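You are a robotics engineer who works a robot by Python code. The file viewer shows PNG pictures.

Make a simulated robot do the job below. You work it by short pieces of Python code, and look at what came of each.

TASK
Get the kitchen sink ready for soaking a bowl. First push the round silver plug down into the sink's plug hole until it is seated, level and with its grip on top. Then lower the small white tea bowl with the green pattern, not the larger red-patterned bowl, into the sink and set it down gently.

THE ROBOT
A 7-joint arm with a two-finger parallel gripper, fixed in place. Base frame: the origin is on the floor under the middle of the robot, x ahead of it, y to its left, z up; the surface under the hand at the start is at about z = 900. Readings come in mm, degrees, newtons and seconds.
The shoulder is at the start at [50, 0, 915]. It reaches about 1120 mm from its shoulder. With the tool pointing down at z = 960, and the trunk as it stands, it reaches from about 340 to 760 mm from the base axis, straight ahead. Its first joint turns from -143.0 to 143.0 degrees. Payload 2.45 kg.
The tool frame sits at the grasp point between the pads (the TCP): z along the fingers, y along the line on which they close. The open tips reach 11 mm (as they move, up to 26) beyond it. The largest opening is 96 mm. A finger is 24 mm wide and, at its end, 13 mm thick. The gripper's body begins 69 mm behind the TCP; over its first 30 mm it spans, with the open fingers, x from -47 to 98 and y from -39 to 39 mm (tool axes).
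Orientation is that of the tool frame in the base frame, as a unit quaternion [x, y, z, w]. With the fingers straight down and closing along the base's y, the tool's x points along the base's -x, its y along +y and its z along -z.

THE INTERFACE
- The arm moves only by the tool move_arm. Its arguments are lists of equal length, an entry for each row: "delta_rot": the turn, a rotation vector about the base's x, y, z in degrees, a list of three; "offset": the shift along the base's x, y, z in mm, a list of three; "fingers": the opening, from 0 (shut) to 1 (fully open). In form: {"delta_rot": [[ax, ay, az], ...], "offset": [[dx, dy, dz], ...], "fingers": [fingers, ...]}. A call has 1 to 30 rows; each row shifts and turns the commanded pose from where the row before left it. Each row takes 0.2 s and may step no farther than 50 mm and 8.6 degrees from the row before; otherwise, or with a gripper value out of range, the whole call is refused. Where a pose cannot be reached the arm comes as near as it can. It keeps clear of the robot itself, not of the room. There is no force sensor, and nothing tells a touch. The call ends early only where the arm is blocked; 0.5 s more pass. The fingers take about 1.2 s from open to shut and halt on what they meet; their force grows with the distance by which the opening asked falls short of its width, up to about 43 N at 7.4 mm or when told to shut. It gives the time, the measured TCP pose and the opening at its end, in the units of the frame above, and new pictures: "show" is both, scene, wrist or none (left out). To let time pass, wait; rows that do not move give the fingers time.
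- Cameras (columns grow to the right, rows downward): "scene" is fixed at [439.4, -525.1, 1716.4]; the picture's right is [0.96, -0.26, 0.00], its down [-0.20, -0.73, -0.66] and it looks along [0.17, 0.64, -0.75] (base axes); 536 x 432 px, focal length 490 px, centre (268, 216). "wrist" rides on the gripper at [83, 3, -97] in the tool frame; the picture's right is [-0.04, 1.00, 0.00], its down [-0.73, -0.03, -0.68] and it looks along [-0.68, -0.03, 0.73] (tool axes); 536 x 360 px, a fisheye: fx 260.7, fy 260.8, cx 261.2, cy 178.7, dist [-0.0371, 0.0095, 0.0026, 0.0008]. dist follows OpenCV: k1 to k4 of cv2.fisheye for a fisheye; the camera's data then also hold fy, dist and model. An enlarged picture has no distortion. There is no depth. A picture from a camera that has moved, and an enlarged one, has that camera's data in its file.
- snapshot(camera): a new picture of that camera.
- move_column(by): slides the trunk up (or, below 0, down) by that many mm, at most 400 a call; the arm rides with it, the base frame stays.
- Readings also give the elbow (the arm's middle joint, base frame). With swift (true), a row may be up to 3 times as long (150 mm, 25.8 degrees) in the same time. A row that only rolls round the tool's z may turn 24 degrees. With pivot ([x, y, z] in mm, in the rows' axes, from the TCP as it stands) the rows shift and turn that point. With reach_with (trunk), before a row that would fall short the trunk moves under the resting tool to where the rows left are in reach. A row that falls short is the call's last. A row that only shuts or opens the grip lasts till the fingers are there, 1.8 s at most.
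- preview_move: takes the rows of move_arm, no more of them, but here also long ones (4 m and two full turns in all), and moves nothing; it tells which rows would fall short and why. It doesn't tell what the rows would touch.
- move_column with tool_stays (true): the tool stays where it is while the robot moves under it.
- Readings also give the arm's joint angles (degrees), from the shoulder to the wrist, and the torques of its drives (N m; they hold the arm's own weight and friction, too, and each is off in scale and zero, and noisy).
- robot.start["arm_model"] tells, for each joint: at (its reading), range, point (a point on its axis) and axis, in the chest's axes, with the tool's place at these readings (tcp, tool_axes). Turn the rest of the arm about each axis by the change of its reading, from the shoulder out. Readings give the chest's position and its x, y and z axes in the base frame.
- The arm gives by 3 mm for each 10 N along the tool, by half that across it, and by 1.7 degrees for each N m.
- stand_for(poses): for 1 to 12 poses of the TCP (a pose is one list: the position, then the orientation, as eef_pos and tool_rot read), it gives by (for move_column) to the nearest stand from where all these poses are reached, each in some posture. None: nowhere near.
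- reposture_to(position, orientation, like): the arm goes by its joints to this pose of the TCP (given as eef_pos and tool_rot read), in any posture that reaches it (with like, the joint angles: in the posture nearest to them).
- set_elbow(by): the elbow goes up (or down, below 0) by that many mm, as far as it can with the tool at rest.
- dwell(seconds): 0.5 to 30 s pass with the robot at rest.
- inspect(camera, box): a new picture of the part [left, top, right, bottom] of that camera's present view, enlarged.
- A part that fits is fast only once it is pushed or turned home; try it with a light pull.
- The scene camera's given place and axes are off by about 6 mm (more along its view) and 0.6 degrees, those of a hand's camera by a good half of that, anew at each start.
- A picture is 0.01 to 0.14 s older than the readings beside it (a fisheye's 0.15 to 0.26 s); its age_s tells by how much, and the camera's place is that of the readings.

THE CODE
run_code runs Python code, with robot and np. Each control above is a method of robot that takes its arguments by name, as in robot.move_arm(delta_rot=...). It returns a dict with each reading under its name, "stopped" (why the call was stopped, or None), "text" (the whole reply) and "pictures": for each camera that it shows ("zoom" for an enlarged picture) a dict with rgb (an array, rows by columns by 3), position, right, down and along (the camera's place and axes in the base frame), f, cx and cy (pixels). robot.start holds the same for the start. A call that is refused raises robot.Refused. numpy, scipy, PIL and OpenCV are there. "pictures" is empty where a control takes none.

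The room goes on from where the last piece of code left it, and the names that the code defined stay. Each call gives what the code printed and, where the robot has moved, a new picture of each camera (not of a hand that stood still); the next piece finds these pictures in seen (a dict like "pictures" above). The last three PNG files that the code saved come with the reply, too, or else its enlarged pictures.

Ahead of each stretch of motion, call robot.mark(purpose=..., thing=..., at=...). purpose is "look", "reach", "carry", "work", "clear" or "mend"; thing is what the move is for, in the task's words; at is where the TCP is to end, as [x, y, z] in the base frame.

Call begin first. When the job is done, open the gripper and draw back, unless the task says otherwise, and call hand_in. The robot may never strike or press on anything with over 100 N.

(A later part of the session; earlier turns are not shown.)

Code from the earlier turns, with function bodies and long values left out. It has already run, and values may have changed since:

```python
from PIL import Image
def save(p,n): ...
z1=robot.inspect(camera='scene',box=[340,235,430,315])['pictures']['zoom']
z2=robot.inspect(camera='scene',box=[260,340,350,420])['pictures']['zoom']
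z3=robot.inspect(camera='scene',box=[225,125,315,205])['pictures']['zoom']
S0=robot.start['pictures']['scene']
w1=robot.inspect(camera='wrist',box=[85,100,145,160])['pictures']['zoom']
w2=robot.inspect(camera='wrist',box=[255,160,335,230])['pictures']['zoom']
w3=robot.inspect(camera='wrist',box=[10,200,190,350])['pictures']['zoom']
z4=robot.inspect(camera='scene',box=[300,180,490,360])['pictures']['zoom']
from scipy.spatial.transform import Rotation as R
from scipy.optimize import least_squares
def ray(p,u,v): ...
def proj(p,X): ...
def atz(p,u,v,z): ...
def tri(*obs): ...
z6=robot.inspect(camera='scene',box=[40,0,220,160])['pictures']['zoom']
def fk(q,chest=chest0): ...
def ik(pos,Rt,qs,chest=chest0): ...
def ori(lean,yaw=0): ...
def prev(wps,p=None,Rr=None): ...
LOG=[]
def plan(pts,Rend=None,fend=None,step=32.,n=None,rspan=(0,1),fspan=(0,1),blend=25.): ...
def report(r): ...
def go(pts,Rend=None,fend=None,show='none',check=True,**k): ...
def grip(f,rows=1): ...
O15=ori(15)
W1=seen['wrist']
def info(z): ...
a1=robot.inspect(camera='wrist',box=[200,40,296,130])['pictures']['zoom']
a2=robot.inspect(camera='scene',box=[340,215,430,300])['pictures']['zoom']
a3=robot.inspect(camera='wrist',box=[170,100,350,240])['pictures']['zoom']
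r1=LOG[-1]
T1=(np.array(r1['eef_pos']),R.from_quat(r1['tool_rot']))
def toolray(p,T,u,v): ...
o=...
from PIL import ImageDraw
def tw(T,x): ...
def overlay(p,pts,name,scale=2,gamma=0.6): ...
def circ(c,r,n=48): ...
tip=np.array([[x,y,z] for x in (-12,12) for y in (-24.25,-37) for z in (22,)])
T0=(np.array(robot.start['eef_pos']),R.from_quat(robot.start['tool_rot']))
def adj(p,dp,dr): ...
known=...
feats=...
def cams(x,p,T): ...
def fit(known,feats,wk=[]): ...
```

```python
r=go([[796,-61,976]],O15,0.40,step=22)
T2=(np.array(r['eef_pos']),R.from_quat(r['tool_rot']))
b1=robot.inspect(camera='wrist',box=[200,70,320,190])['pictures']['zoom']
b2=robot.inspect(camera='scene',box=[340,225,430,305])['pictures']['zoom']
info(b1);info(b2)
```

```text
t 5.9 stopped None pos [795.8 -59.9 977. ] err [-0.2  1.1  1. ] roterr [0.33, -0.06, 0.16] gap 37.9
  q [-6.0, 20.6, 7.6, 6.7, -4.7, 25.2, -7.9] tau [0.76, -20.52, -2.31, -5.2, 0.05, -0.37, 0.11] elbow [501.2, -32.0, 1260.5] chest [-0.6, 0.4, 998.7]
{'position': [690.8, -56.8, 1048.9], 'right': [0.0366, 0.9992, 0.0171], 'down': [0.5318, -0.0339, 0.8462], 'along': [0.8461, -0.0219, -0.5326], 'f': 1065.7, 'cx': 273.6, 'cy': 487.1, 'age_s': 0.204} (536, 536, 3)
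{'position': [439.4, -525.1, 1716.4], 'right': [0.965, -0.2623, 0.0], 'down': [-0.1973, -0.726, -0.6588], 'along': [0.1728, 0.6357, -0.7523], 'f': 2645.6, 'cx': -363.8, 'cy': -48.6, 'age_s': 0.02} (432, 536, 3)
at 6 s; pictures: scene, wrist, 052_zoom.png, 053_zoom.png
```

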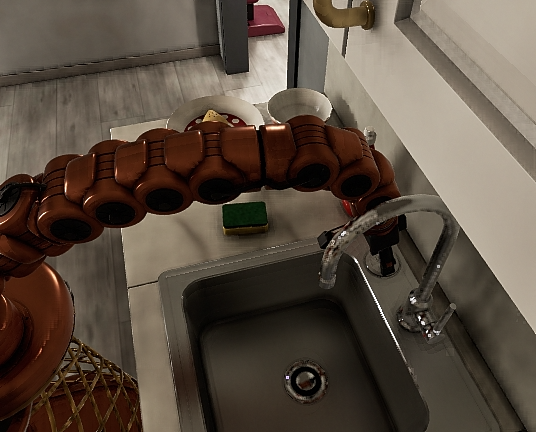

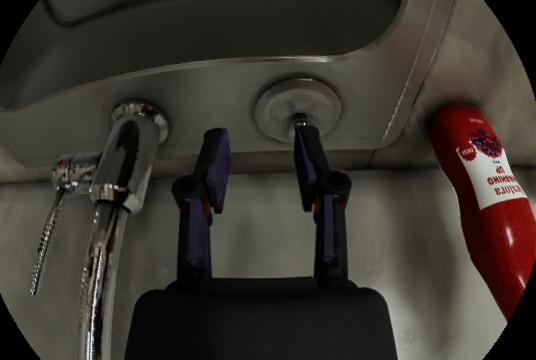

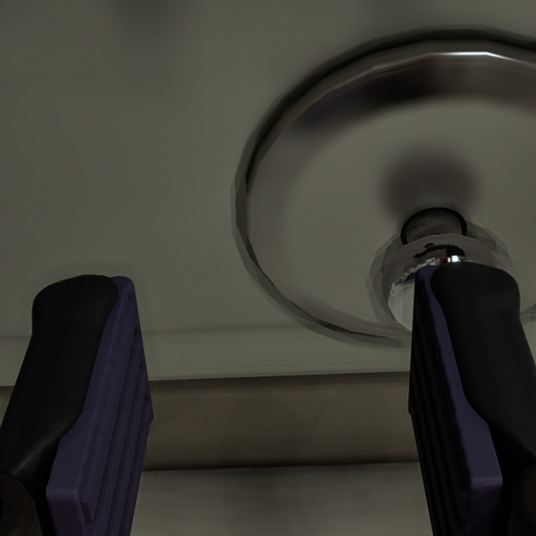

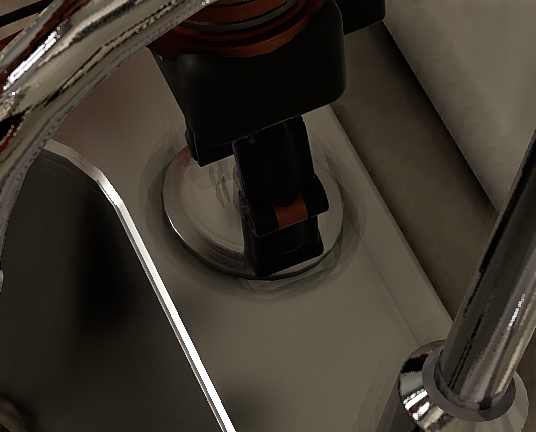

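```python
b3=robot.inspect(camera='wrist',box=[245,65,355,160])['pictures']['zoom']
b4=robot.inspect(camera='scene',box=[345,230,425,300])['pictures']['zoom']
info(b3);info(b4)
overlay(b3,[],'o1.png');overlay(b4,[],'o2.png');
z1b=z1;overlay(z1,[],'o3.png')
```

```text
{'position': [690.8, -56.8, 1048.9], 'right': [0.0366, 0.9992, 0.0171], 'down': [0.5318, -0.0339, 0.8462], 'along': [0.8461, -0.0219, -0.5326], 'f': 1125.2, 'cx': 75.1, 'cy': 587.2, 'age_s': 0.204} (536, 536, 3)
{'position': [439.4, -525.1, 1716.4], 'right': [0.965, -0.2623, 0.0], 'down': [-0.1973, -0.726, -0.6588], 'along': [0.1728, 0.6357, -0.7523], 'f': 3023.6, 'cx': -454.1, 'cy': -86.4, 'age_s': 0.02} (432, 536, 3)
at 6 s; pictures: o1.png, o2.png, o3.png
```

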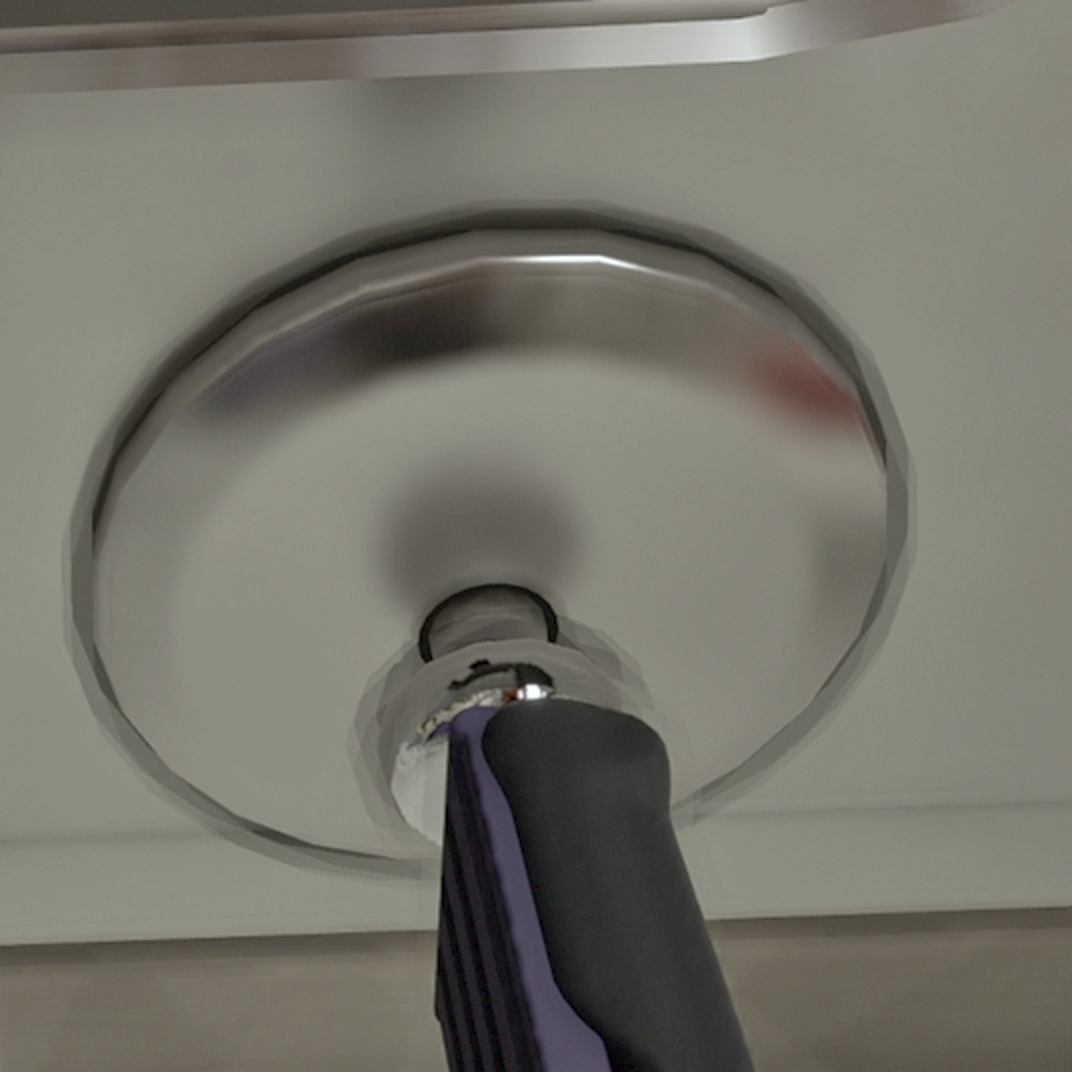

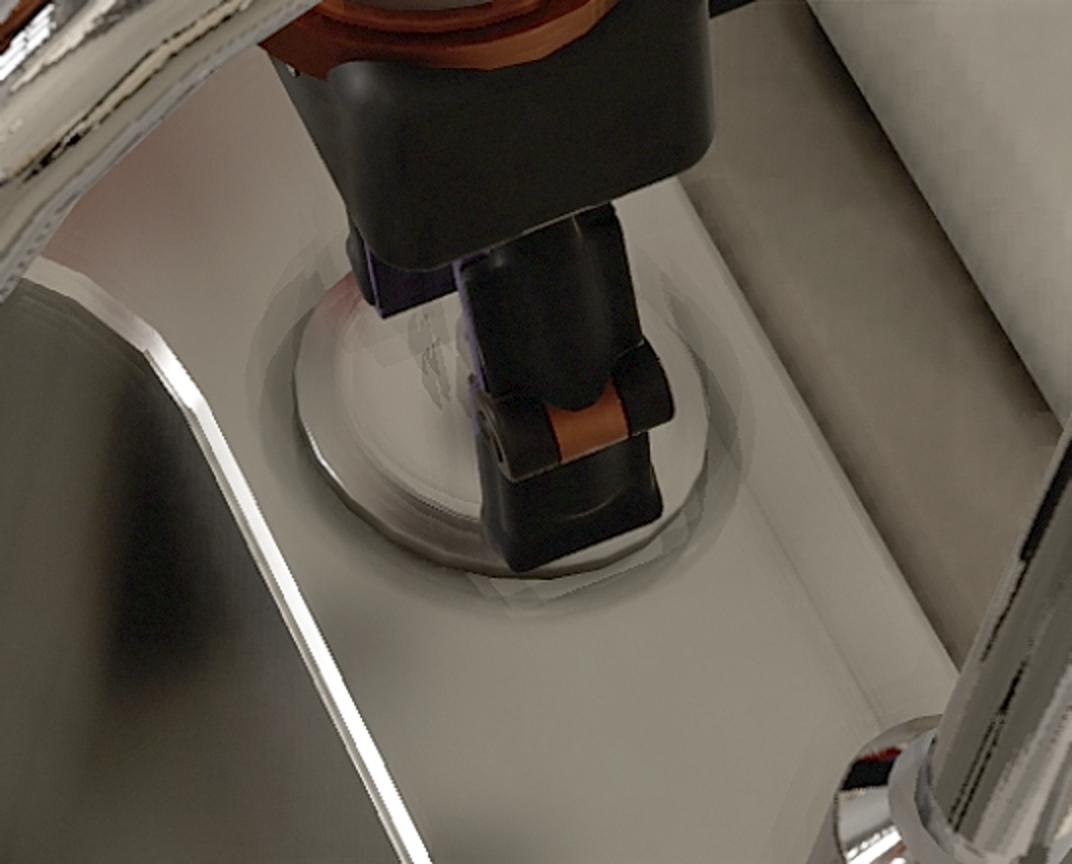

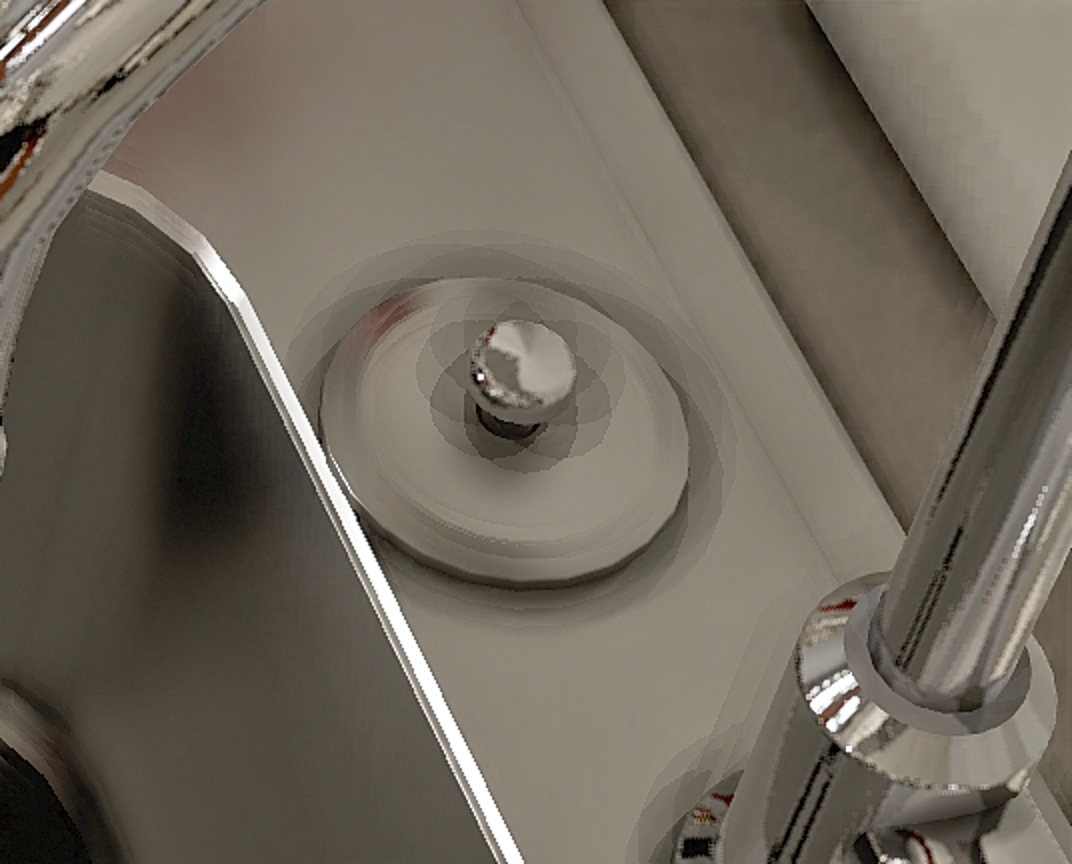

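```python
def h(l): return [((u+.5)/2-.5,(v+.5)/2-.5) for u,v in l]
old=[(z1,None,h([(321,415),(480,278),(689,450),(530,583),(400,551),(650,547),(380,305),(620,325)])),
     (a1,T1,h([(165,555),(933,555),(550,908),(300,815),(820,810),(550,238)]))]
new=[(b3,T2,h([(93,590),(886,500),(400,862),(250,822),(150,750),(780,742),(850,650),(550,245)])),
     (b4,None,h([(295,385),(708,430),(520,575),(400,543),(340,485),(680,505),(330,290)]))]
known+= [(b4,tw(T2,[12,-31,23.5]),h([(513,572)])[0]),(b4,tw(T2,[-12,-31,23.5]),h([(663,515)])[0])]
def res(x):
    e=[x[:3]/6,x[3:6]/.5,x[6:9]/2.5,x[9:12]/.3]
    for p,Xk,uv in known: e.append((proj(cams(x,p,None),Xk)[0]-uv)/p['f']*900/1.2)
    zz,rr,zk=x[16:19]
    for obs,c in((old,x[12:14]),(new,x[14:16])):
        for p,T,uvs in obs:
            cc=cams(x,p,T)
            e.append(np.array([np.linalg.norm(atz(cc,u,v,zz)[:2]-c)-rr for u,v in uvs])/.6)
    for p,u,v,T in feats['knob']:
        Xk=np.r_[x[12:14],zk];e.append((proj(cams(x,p,T),Xk)[0]-(u,v))/p['f']*np.linalg.norm(Xk-p['position'])/.8)
    for i,n in enumerate(['drain','bowl','handle']):
        Xk=x[19+3*i:22+3*i]
        for p,u,v,T in feats[n]: e.append((proj(cams(x,p,T),Xk)[0]-(u,v))/p['f']*np.linalg.norm(Xk-p['position'])/2.5)
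    # pads' mid line
    for p,T,l,rr_ in [(a3,T1,(150,160),(396,152)),(a3,T1,(167,250),(388,245)),(b1,T2,(133,279),(415,269))]:
        cc=cams(x,p,T);o,d=toolray(cc,T,(l[0]+rr_[0])/2,(l[1]+rr_[1])/2);e.append([(o+d*(23-o[2])/d[2])[1]/.5])
    return np.concatenate(e)
s=least_squares(res,np.r_[np.zeros(12),808,-61,815,-33,915,32,934,627,-163,738,670,270,954,827,-226,1050]);X=s.x
C=np.sqrt(np.diag(np.linalg.inv(s.jac.T@s.jac)))
print(s.cost,X[:12].round(2).tolist());print(X[12:]);print(C[12:])
cb=cams(X,b3,T2)
print('stem base',atz(cb,*h([(488,632)])[0],X[16]+2),'knob w',np.linalg.norm(atz(cams(X,a1,T1),217,380,X[18]-3)-atz(cams(X,a1,T1),328,380,X[18]-3)))
overlay(cb,[(circ([*X[14:16],X[16]],X[17]),'cyan'),(circ([*X[14:16],X[18]],8.5),'lime'),(tw(T2,[[x,19,23.5] for x in(-11,11)]),'red')],'o1.png')
overlay(cams(X,b4,None),[(circ([*X[14:16],X[16]],X[17]),'cyan'),(circ([*X[14:16],X[18]],8.5),'lime'),(tw(T2,[[x,y,23.5] for x in(-12,12) for y in (-31,-19,19)]),'red')],'o2.png')
```

```text
35.456258138869366 [4.1, -5.67, 3.88, -0.24, 0.04, -0.31, 3.66, 0.6, 0.43, -0.06, 0.13, 0.04]
[ 810.9  -59.6  823.4  -30.9  905.    33.8  927.8  627.4 -162.4  733.4  670.8  273.   950.7  827.9 -226.2 1047.5]
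[0.9 0.5 1.  0.5 1.5 0.2 1.6 2.2 2.2 4.2 3.  2.8 3.9 2.3 2.1 2.6]
stem base [825.2 -30.1 907. ] knob w 18.314097076813187
at 6 s; pictures: o1.png, o2.png
```

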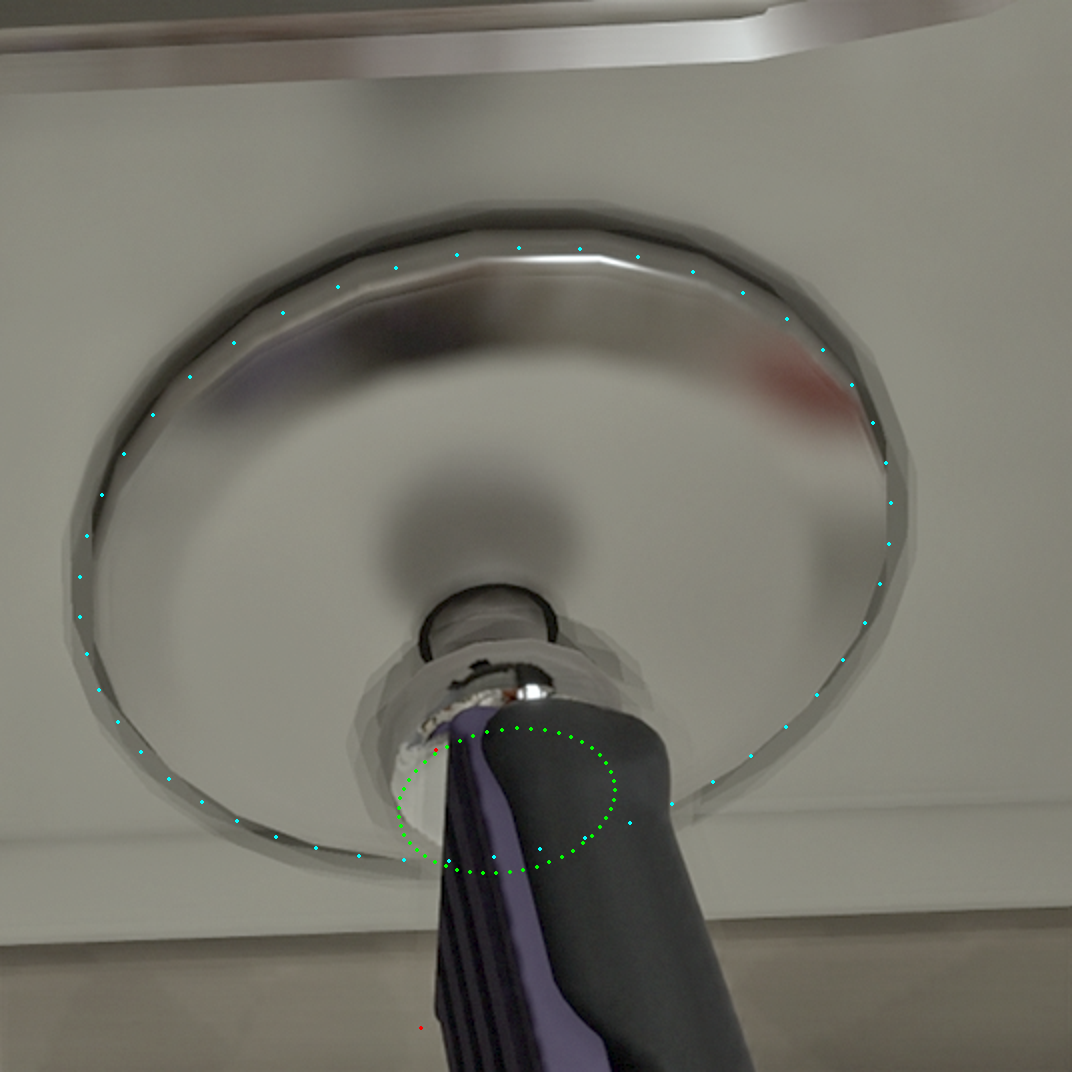

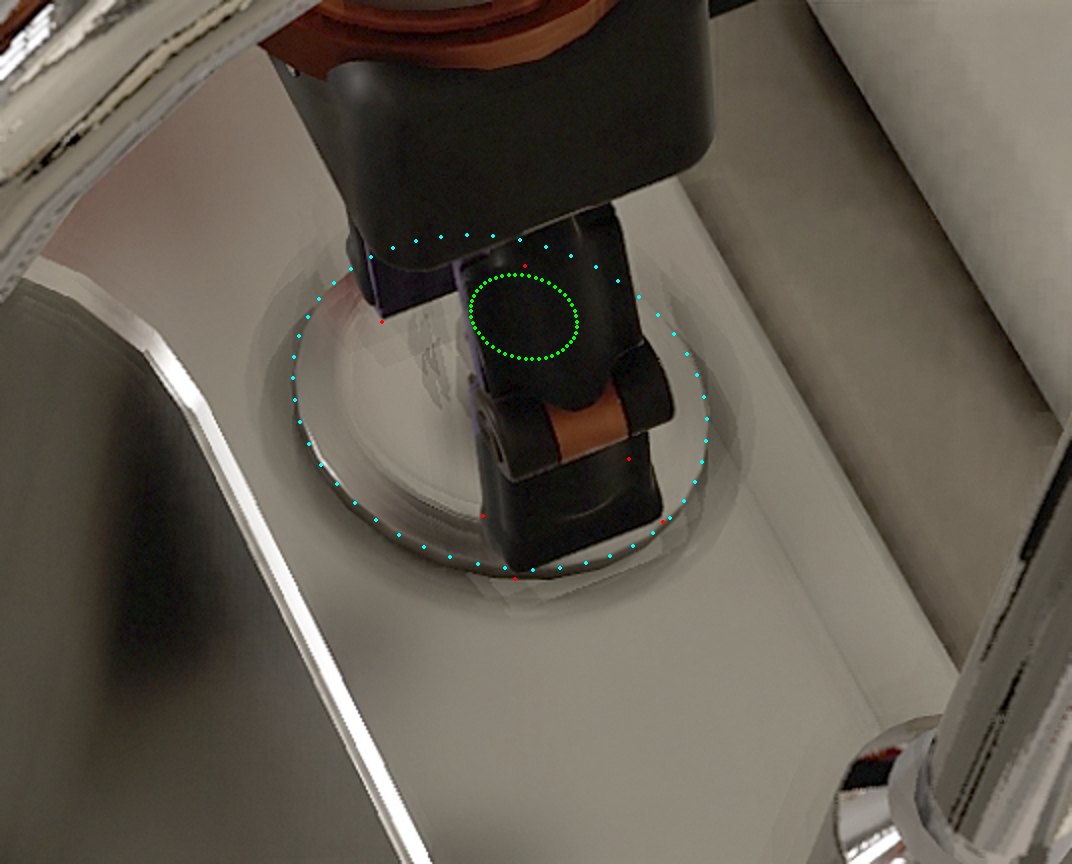

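```python
robot.mark(purpose='reach',thing='round silver plug',at=[819,-32,940])
r=go([[808,-36,973],[813,-32,963]],O15,0.40,step=16)
T3=(np.array(r['eef_pos']),R.from_quat(r['tool_rot']))
c1=robot.inspect(camera='wrist',box=[200,70,320,190])['pictures']['zoom']
c2=robot.inspect(camera='scene',box=[345,230,425,300])['pictures']['zoom']
def ov(p,T,name,cx=None,g=19,zt=24):
    overlay(cams(X,p,T if p['position'][2]<1500 else None),[(circ([*X[14:16],X[16]],X[17]),'cyan'),(circ([*X[14:16],X[18]],8.5),'lime'),(tw(T,[[x,y,zt] for x in(-11.5,11.5) for y in (-g-12,-g,g)]),'red')],name)
ov(c1,T3,'o1.png');ov(c2,T3,'o2.png')
```

```text
t 7.3 stopped None pos [813.9 -32.8 962.6] err [ 0.9 -0.8 -0.4] roterr [0.33, -0.06, 0.16] gap 37.9
  q [-7.2, 22.3, 6.8, 4.9, -3.4, 26.1, -5.7] tau [0.97, -22.03, -1.78, -6.3, 0.12, -0.26, 0.09] elbow [518.0, -14.4, 1240.6] chest [-0.6, 0.4, 998.7]
at 7 s; pictures: scene, wrist, o1.png, o2.png
```

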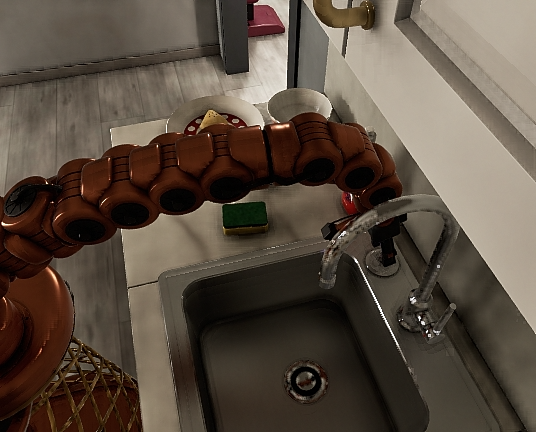

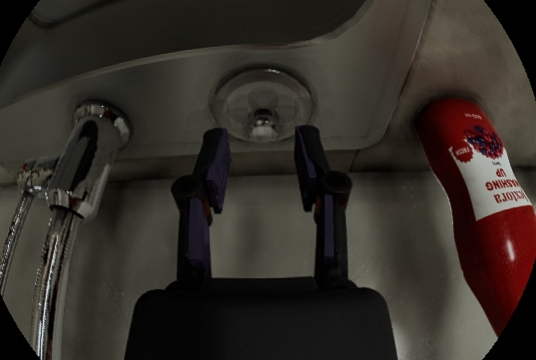

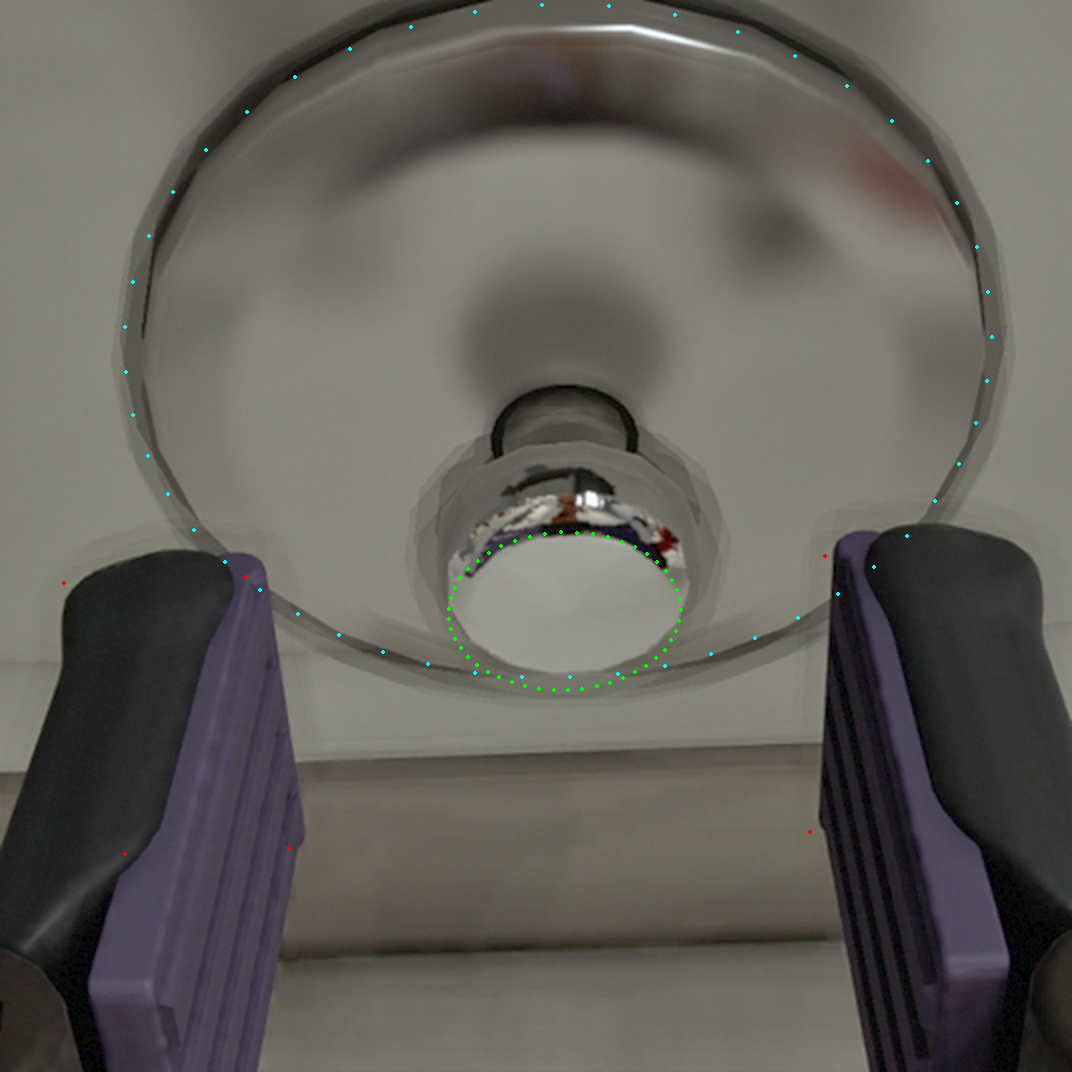

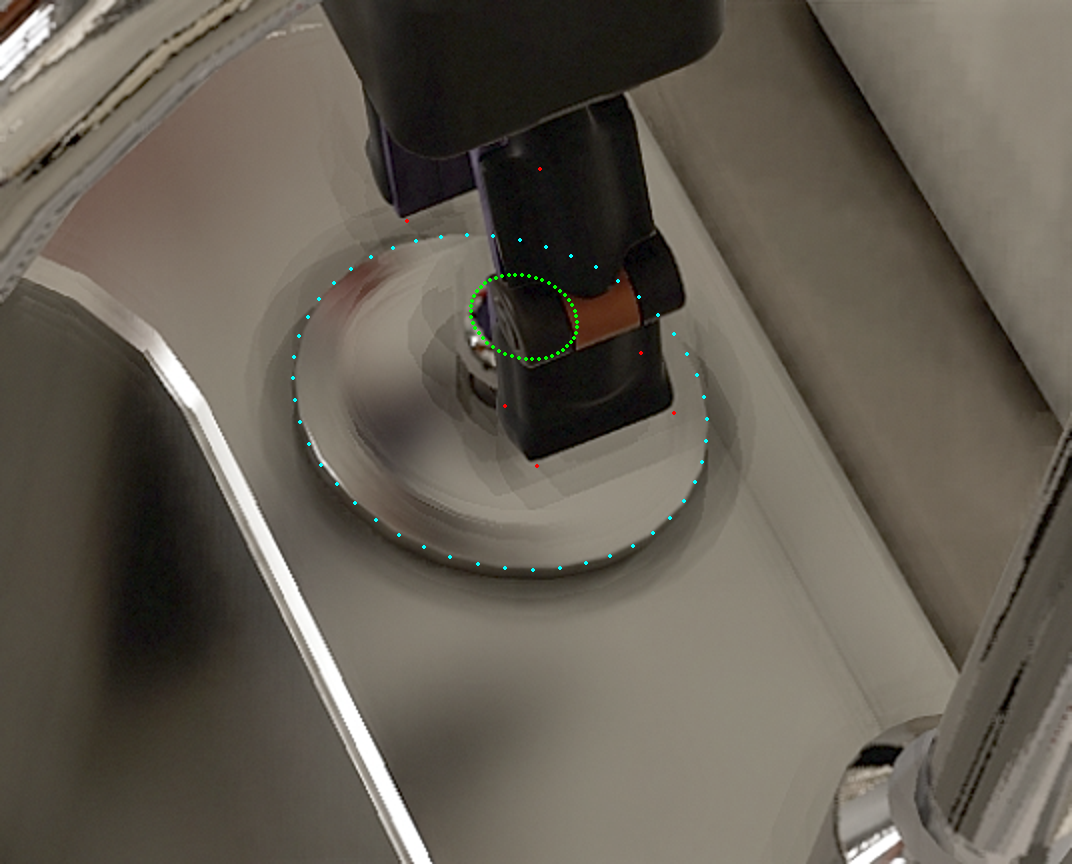

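```python
new.append((c1,T3,h([(143,340),(985,335),(180,500),(950,480),(340,635),(780,625),(440,668),(680,665),(560,12),(200,160),(920,150)])))
known+=[(c2,tw(T3,[11.5,-30,24]),h([(531,460)])[0]),(c2,tw(T3,[-11.5,-30,24]),h([(672,406)])[0]),(c2,tw(T3,[11.5,19,24]),h([(402,216)])[0])]
def res2(x):
    e=[res(x[:28])]
    cc=cams(x,c1,T3)
    for Xt,uv in [([11,-19,x[28]],(268,568)),([11,19,x[28]],(835,548)),([-11,-19,x[28]],(303,835)),([-11,19,x[28]],(821,820))]:
        e.append((proj(cc,tw(T3,Xt))[0]-h([uv])[0])/c1['f']*145/.7)
    e.append([(x[28]-24)/1.])
    Xk=np.r_[x[14:16],x[18]];e.append((proj(cc,Xk)[0]-h([(567,603)])[0])/c1['f']*160/.6)
    return np.concatenate(e)
s=least_squares(res2,np.r_[X,24]);X=s.x
C=np.sqrt(np.diag(np.linalg.inv(s.jac.T@s.jac)))
print(s.cost,[round(v,2) for v in X[:12]]);print(X[12:]);print(C[12:])
cc=cams(X,c1,T3)
def zon(p,uv,x0): # height at which the ray passes x=x0
    o,d=ray(p,*h([uv])[0]);return (o+d*(x0-o[0])/d[0])[2]
print('stem base z',zon(cc,(565,388),X[14]-5.7),'head low',zon(cc,(565,443),X[14]-9),'top edge',zon(cc,(565,535),X[14]-8),zon(cc,(567,674),X[14]+8))
ov(c1,T3,'o1.png',zt=X[28])
```

```text
42.59966321853345 [np.float64(2.9), np.float64(-5.65), np.float64(3.97), np.float64(-0.24), np.float64(-0.01), np.float64(-0.36), np.float64(3.86), np.float64(0.16), np.float64(-0.75), np.float64(-0.08), np.float64(0.18), np.float64(0.05)]
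[ 811.   -59.9  823.7  -31.1  905.2   33.8  927.4  627.2 -162.9  733.9  671.1  272.8  950.9  827.5 -226.7 1048.1   24.4]
[0.7 0.4 0.8 0.3 0.9 0.2 1.1 2.2 2.1 3.8 3.  2.8 3.8 2.2 2.  2.2 0.8]
stem base z 910.2999332275983 head low 919.6661135301201 top edge 927.7820854480469 926.930900079092
at 7 s; pictures: o1.png
```

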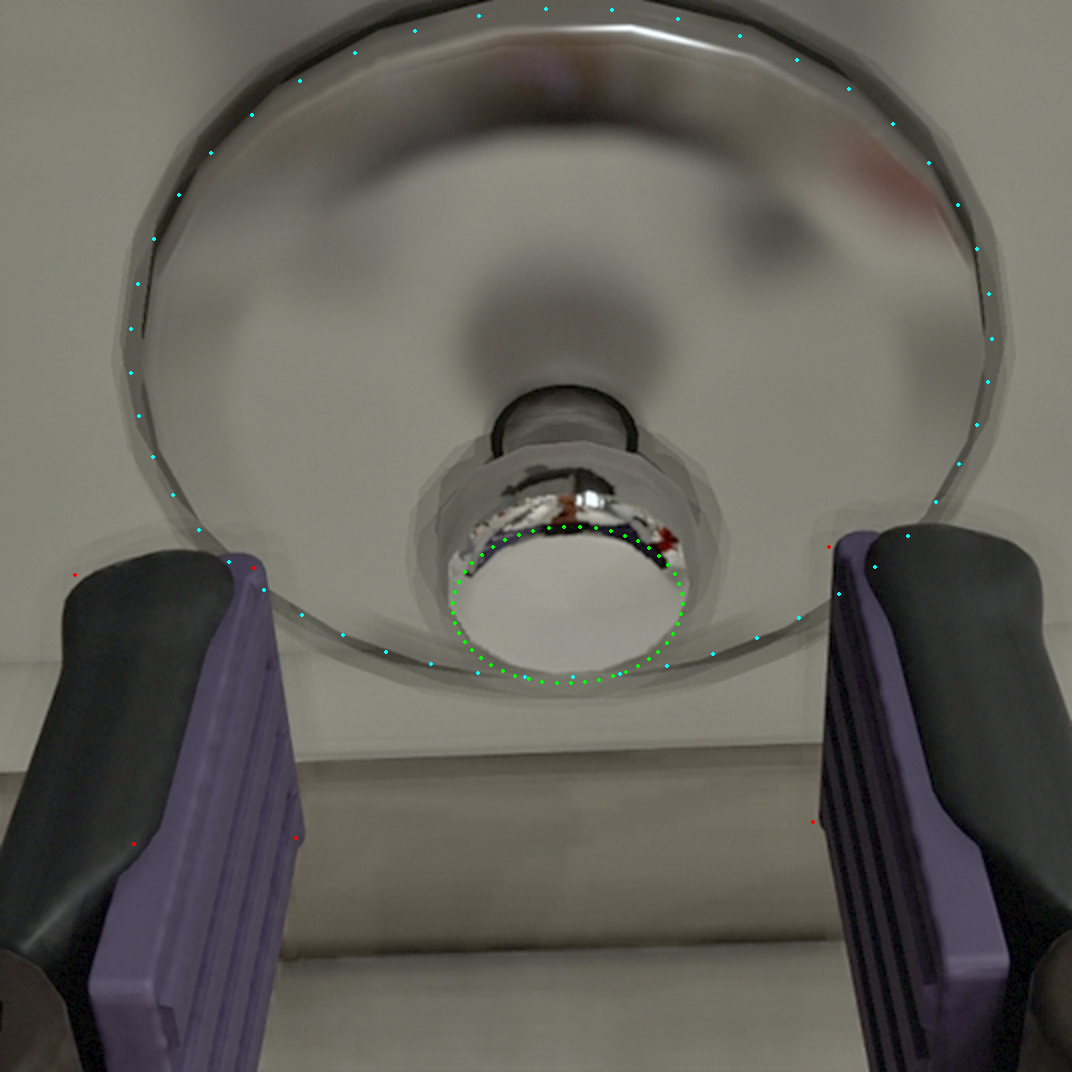

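```python
r=go([[819,-31.2,940]],O15,0.34,n=4)
r=grip(0.0)
T4=(np.array(r['eef_pos']),R.from_quat(r['tool_rot']))
d1=robot.inspect(camera='wrist',box=[190,70,335,215])['pictures']['zoom']
d2=robot.inspect(camera='scene',box=[345,230,425,300])['pictures']['zoom']
ov(d1,T4,'o1.png',g=9,zt=25.5);ov(d2,T4,'o2.png',g=9,zt=25.5)
```

```text
t 8.8 stopped None pos [819.6 -31.  940.7] err [0.6 0.2 0.7] roterr [0.21, -0.06, 0.14] gap 32.2
  q [-7.3, 23.0, 6.8, 4.9, -3.0, 25.2, -5.7] tau [0.61, -21.71, -1.57, -5.77, 0.01, -0.4, 0.13] elbow [524.8, -12.2, 1226.7] chest [-0.6, 0.4, 998.7]
t 9.8 stopped None pos [818.7 -32.4 941.3] err [-0.3 -1.2  1.3] roterr [0.21, -0.06, 0.14] gap 20.4
  q [-7.2, 23.0, 6.7, 4.9, -3.0, 25.3, -5.7] tau [0.67, -19.89, -1.71, -4.58, 0.14, -0.41, 0.04] elbow [524.8, -12.2, 1226.7] chest [-0.7, 0.4, 998.7]
at 10 s; pictures: scene, wrist, o1.png, o2.png
```

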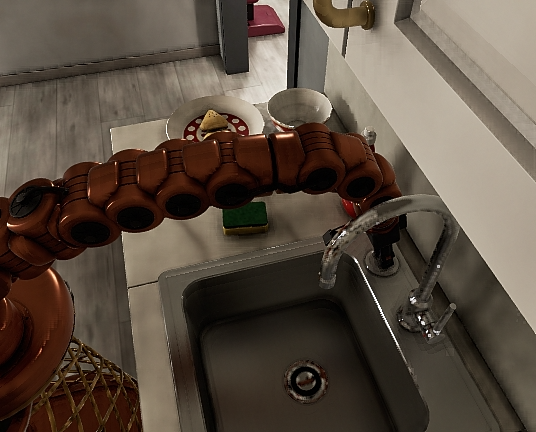

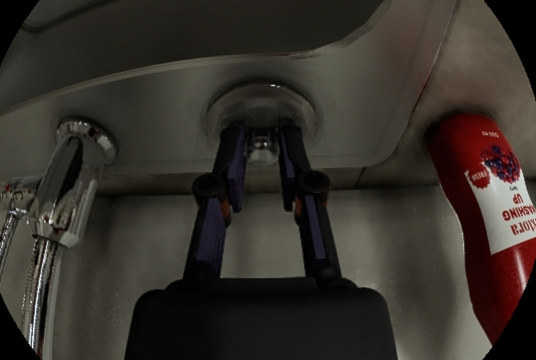

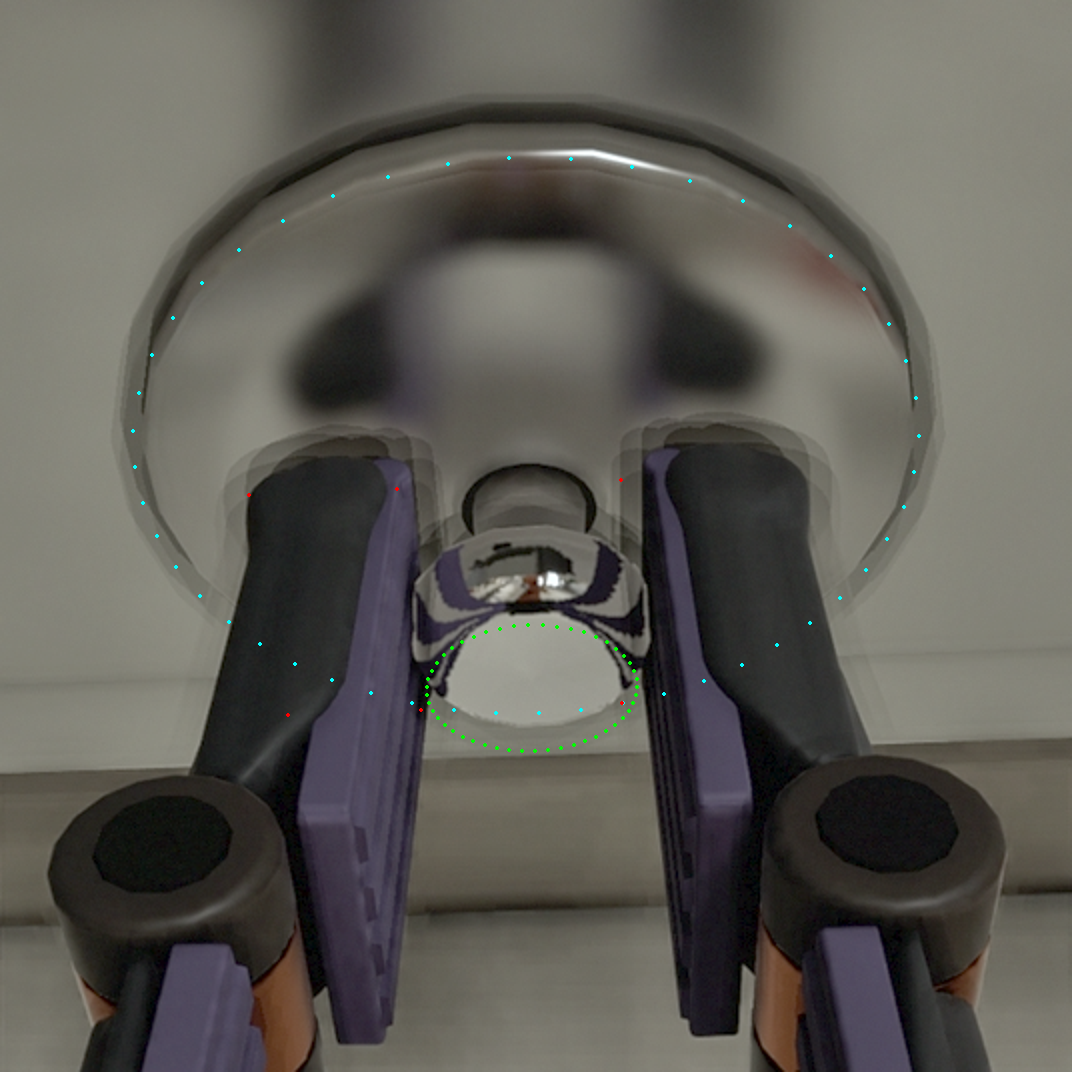

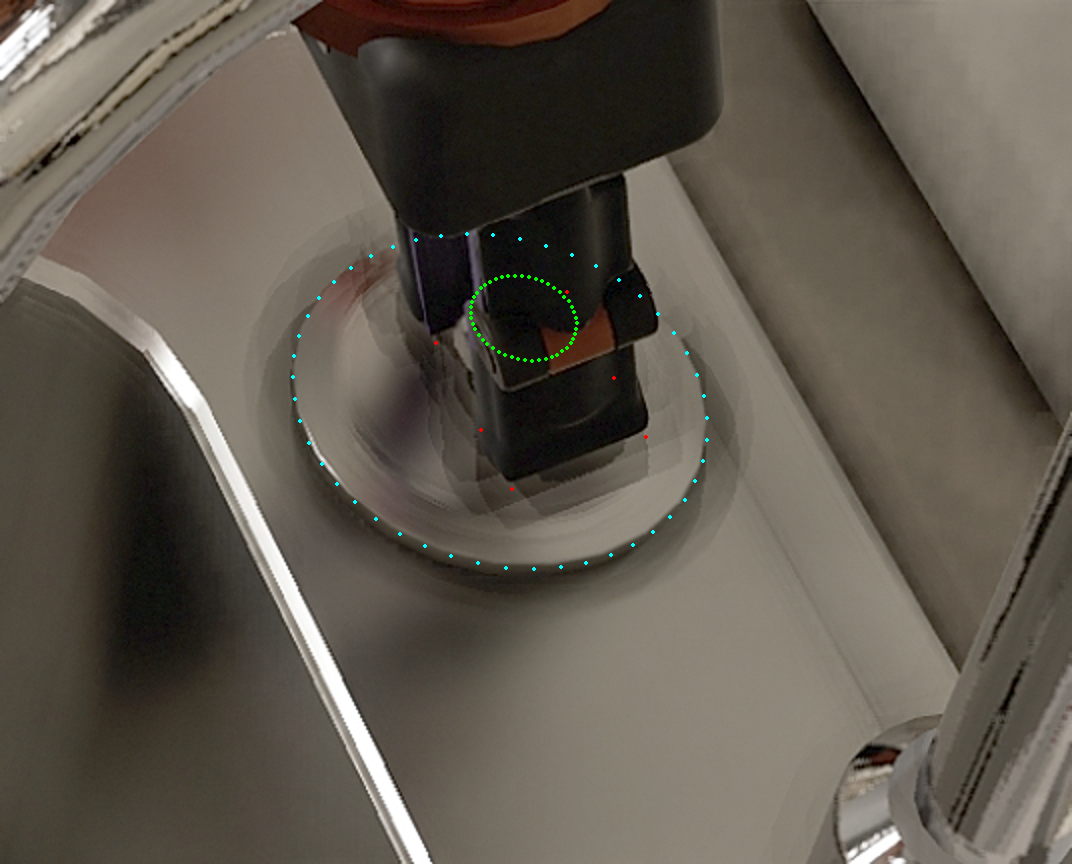

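```python
robot.mark(purpose='carry',thing='round silver plug',at=[622,-163,775])
r=go([[816,-31,978],[715,-40,965],[617,-92,832]],O15,0.0,step=26,blend=45)
T5=(np.array(r['eef_pos']),R.from_quat(r['tool_rot']))
```

```text
t 13.0 stopped None pos [616.  -91.7 832.9] err [-1.   0.3  0.9] roterr [0.21, -0.06, 0.14] gap 20.4
  q [6.1, 14.0, 6.4, 25.6, -14.4, 6.9, -3.2] tau [0.47, -17.71, -1.31, -2.89, 0.0, -0.69, 0.02] elbow [424.3, -90.6, 1268.4] chest [-0.6, 0.3, 998.7]
at 13 s; pictures: scene, wrist
```

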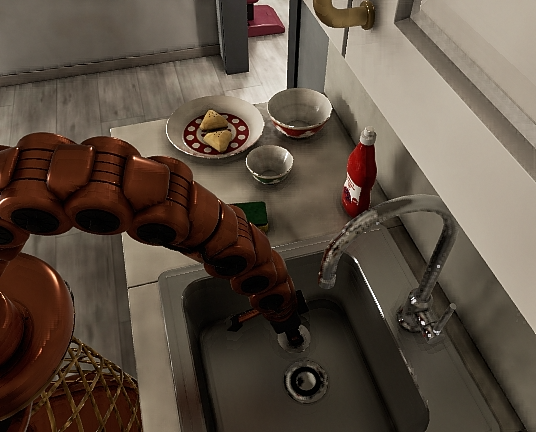

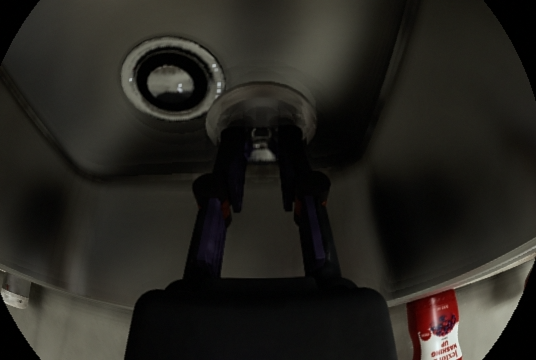

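```python
e1=robot.inspect(camera='wrist',box=[112,25,237,135])['pictures']['zoom']
e2=robot.inspect(camera='scene',box=[258,310,348,410])['pictures']['zoom']
e3=robot.inspect(camera='wrist',box=[190,70,335,215])['pictures']['zoom']
def ovd(p,T,name,c,extra=[]):
    overlay(cams(X,p,T if p['position'][2]<1500 else None),[(circ(c,48),'cyan'),(circ(c,33),'lime')]+extra,name)
plug_t=T4[1].inv().apply(np.r_[X[14:16],X[16]]-np.array([819.15,-31.7,941.0]));print(plug_t)
ex=[(circ(tw(T5,plug_t),33.8),'red')]
ovd(e1,T5,'o1.png',X[19:22],ex);ovd(e2,T5,'o2.png',X[19:22],ex);ovd(e3,T5,'o3.png',X[19:22],ex)
```

```text
[ 4.9  0.5 35.7]
at 13 s; pictures: o1.png, o2.png, o3.png
```

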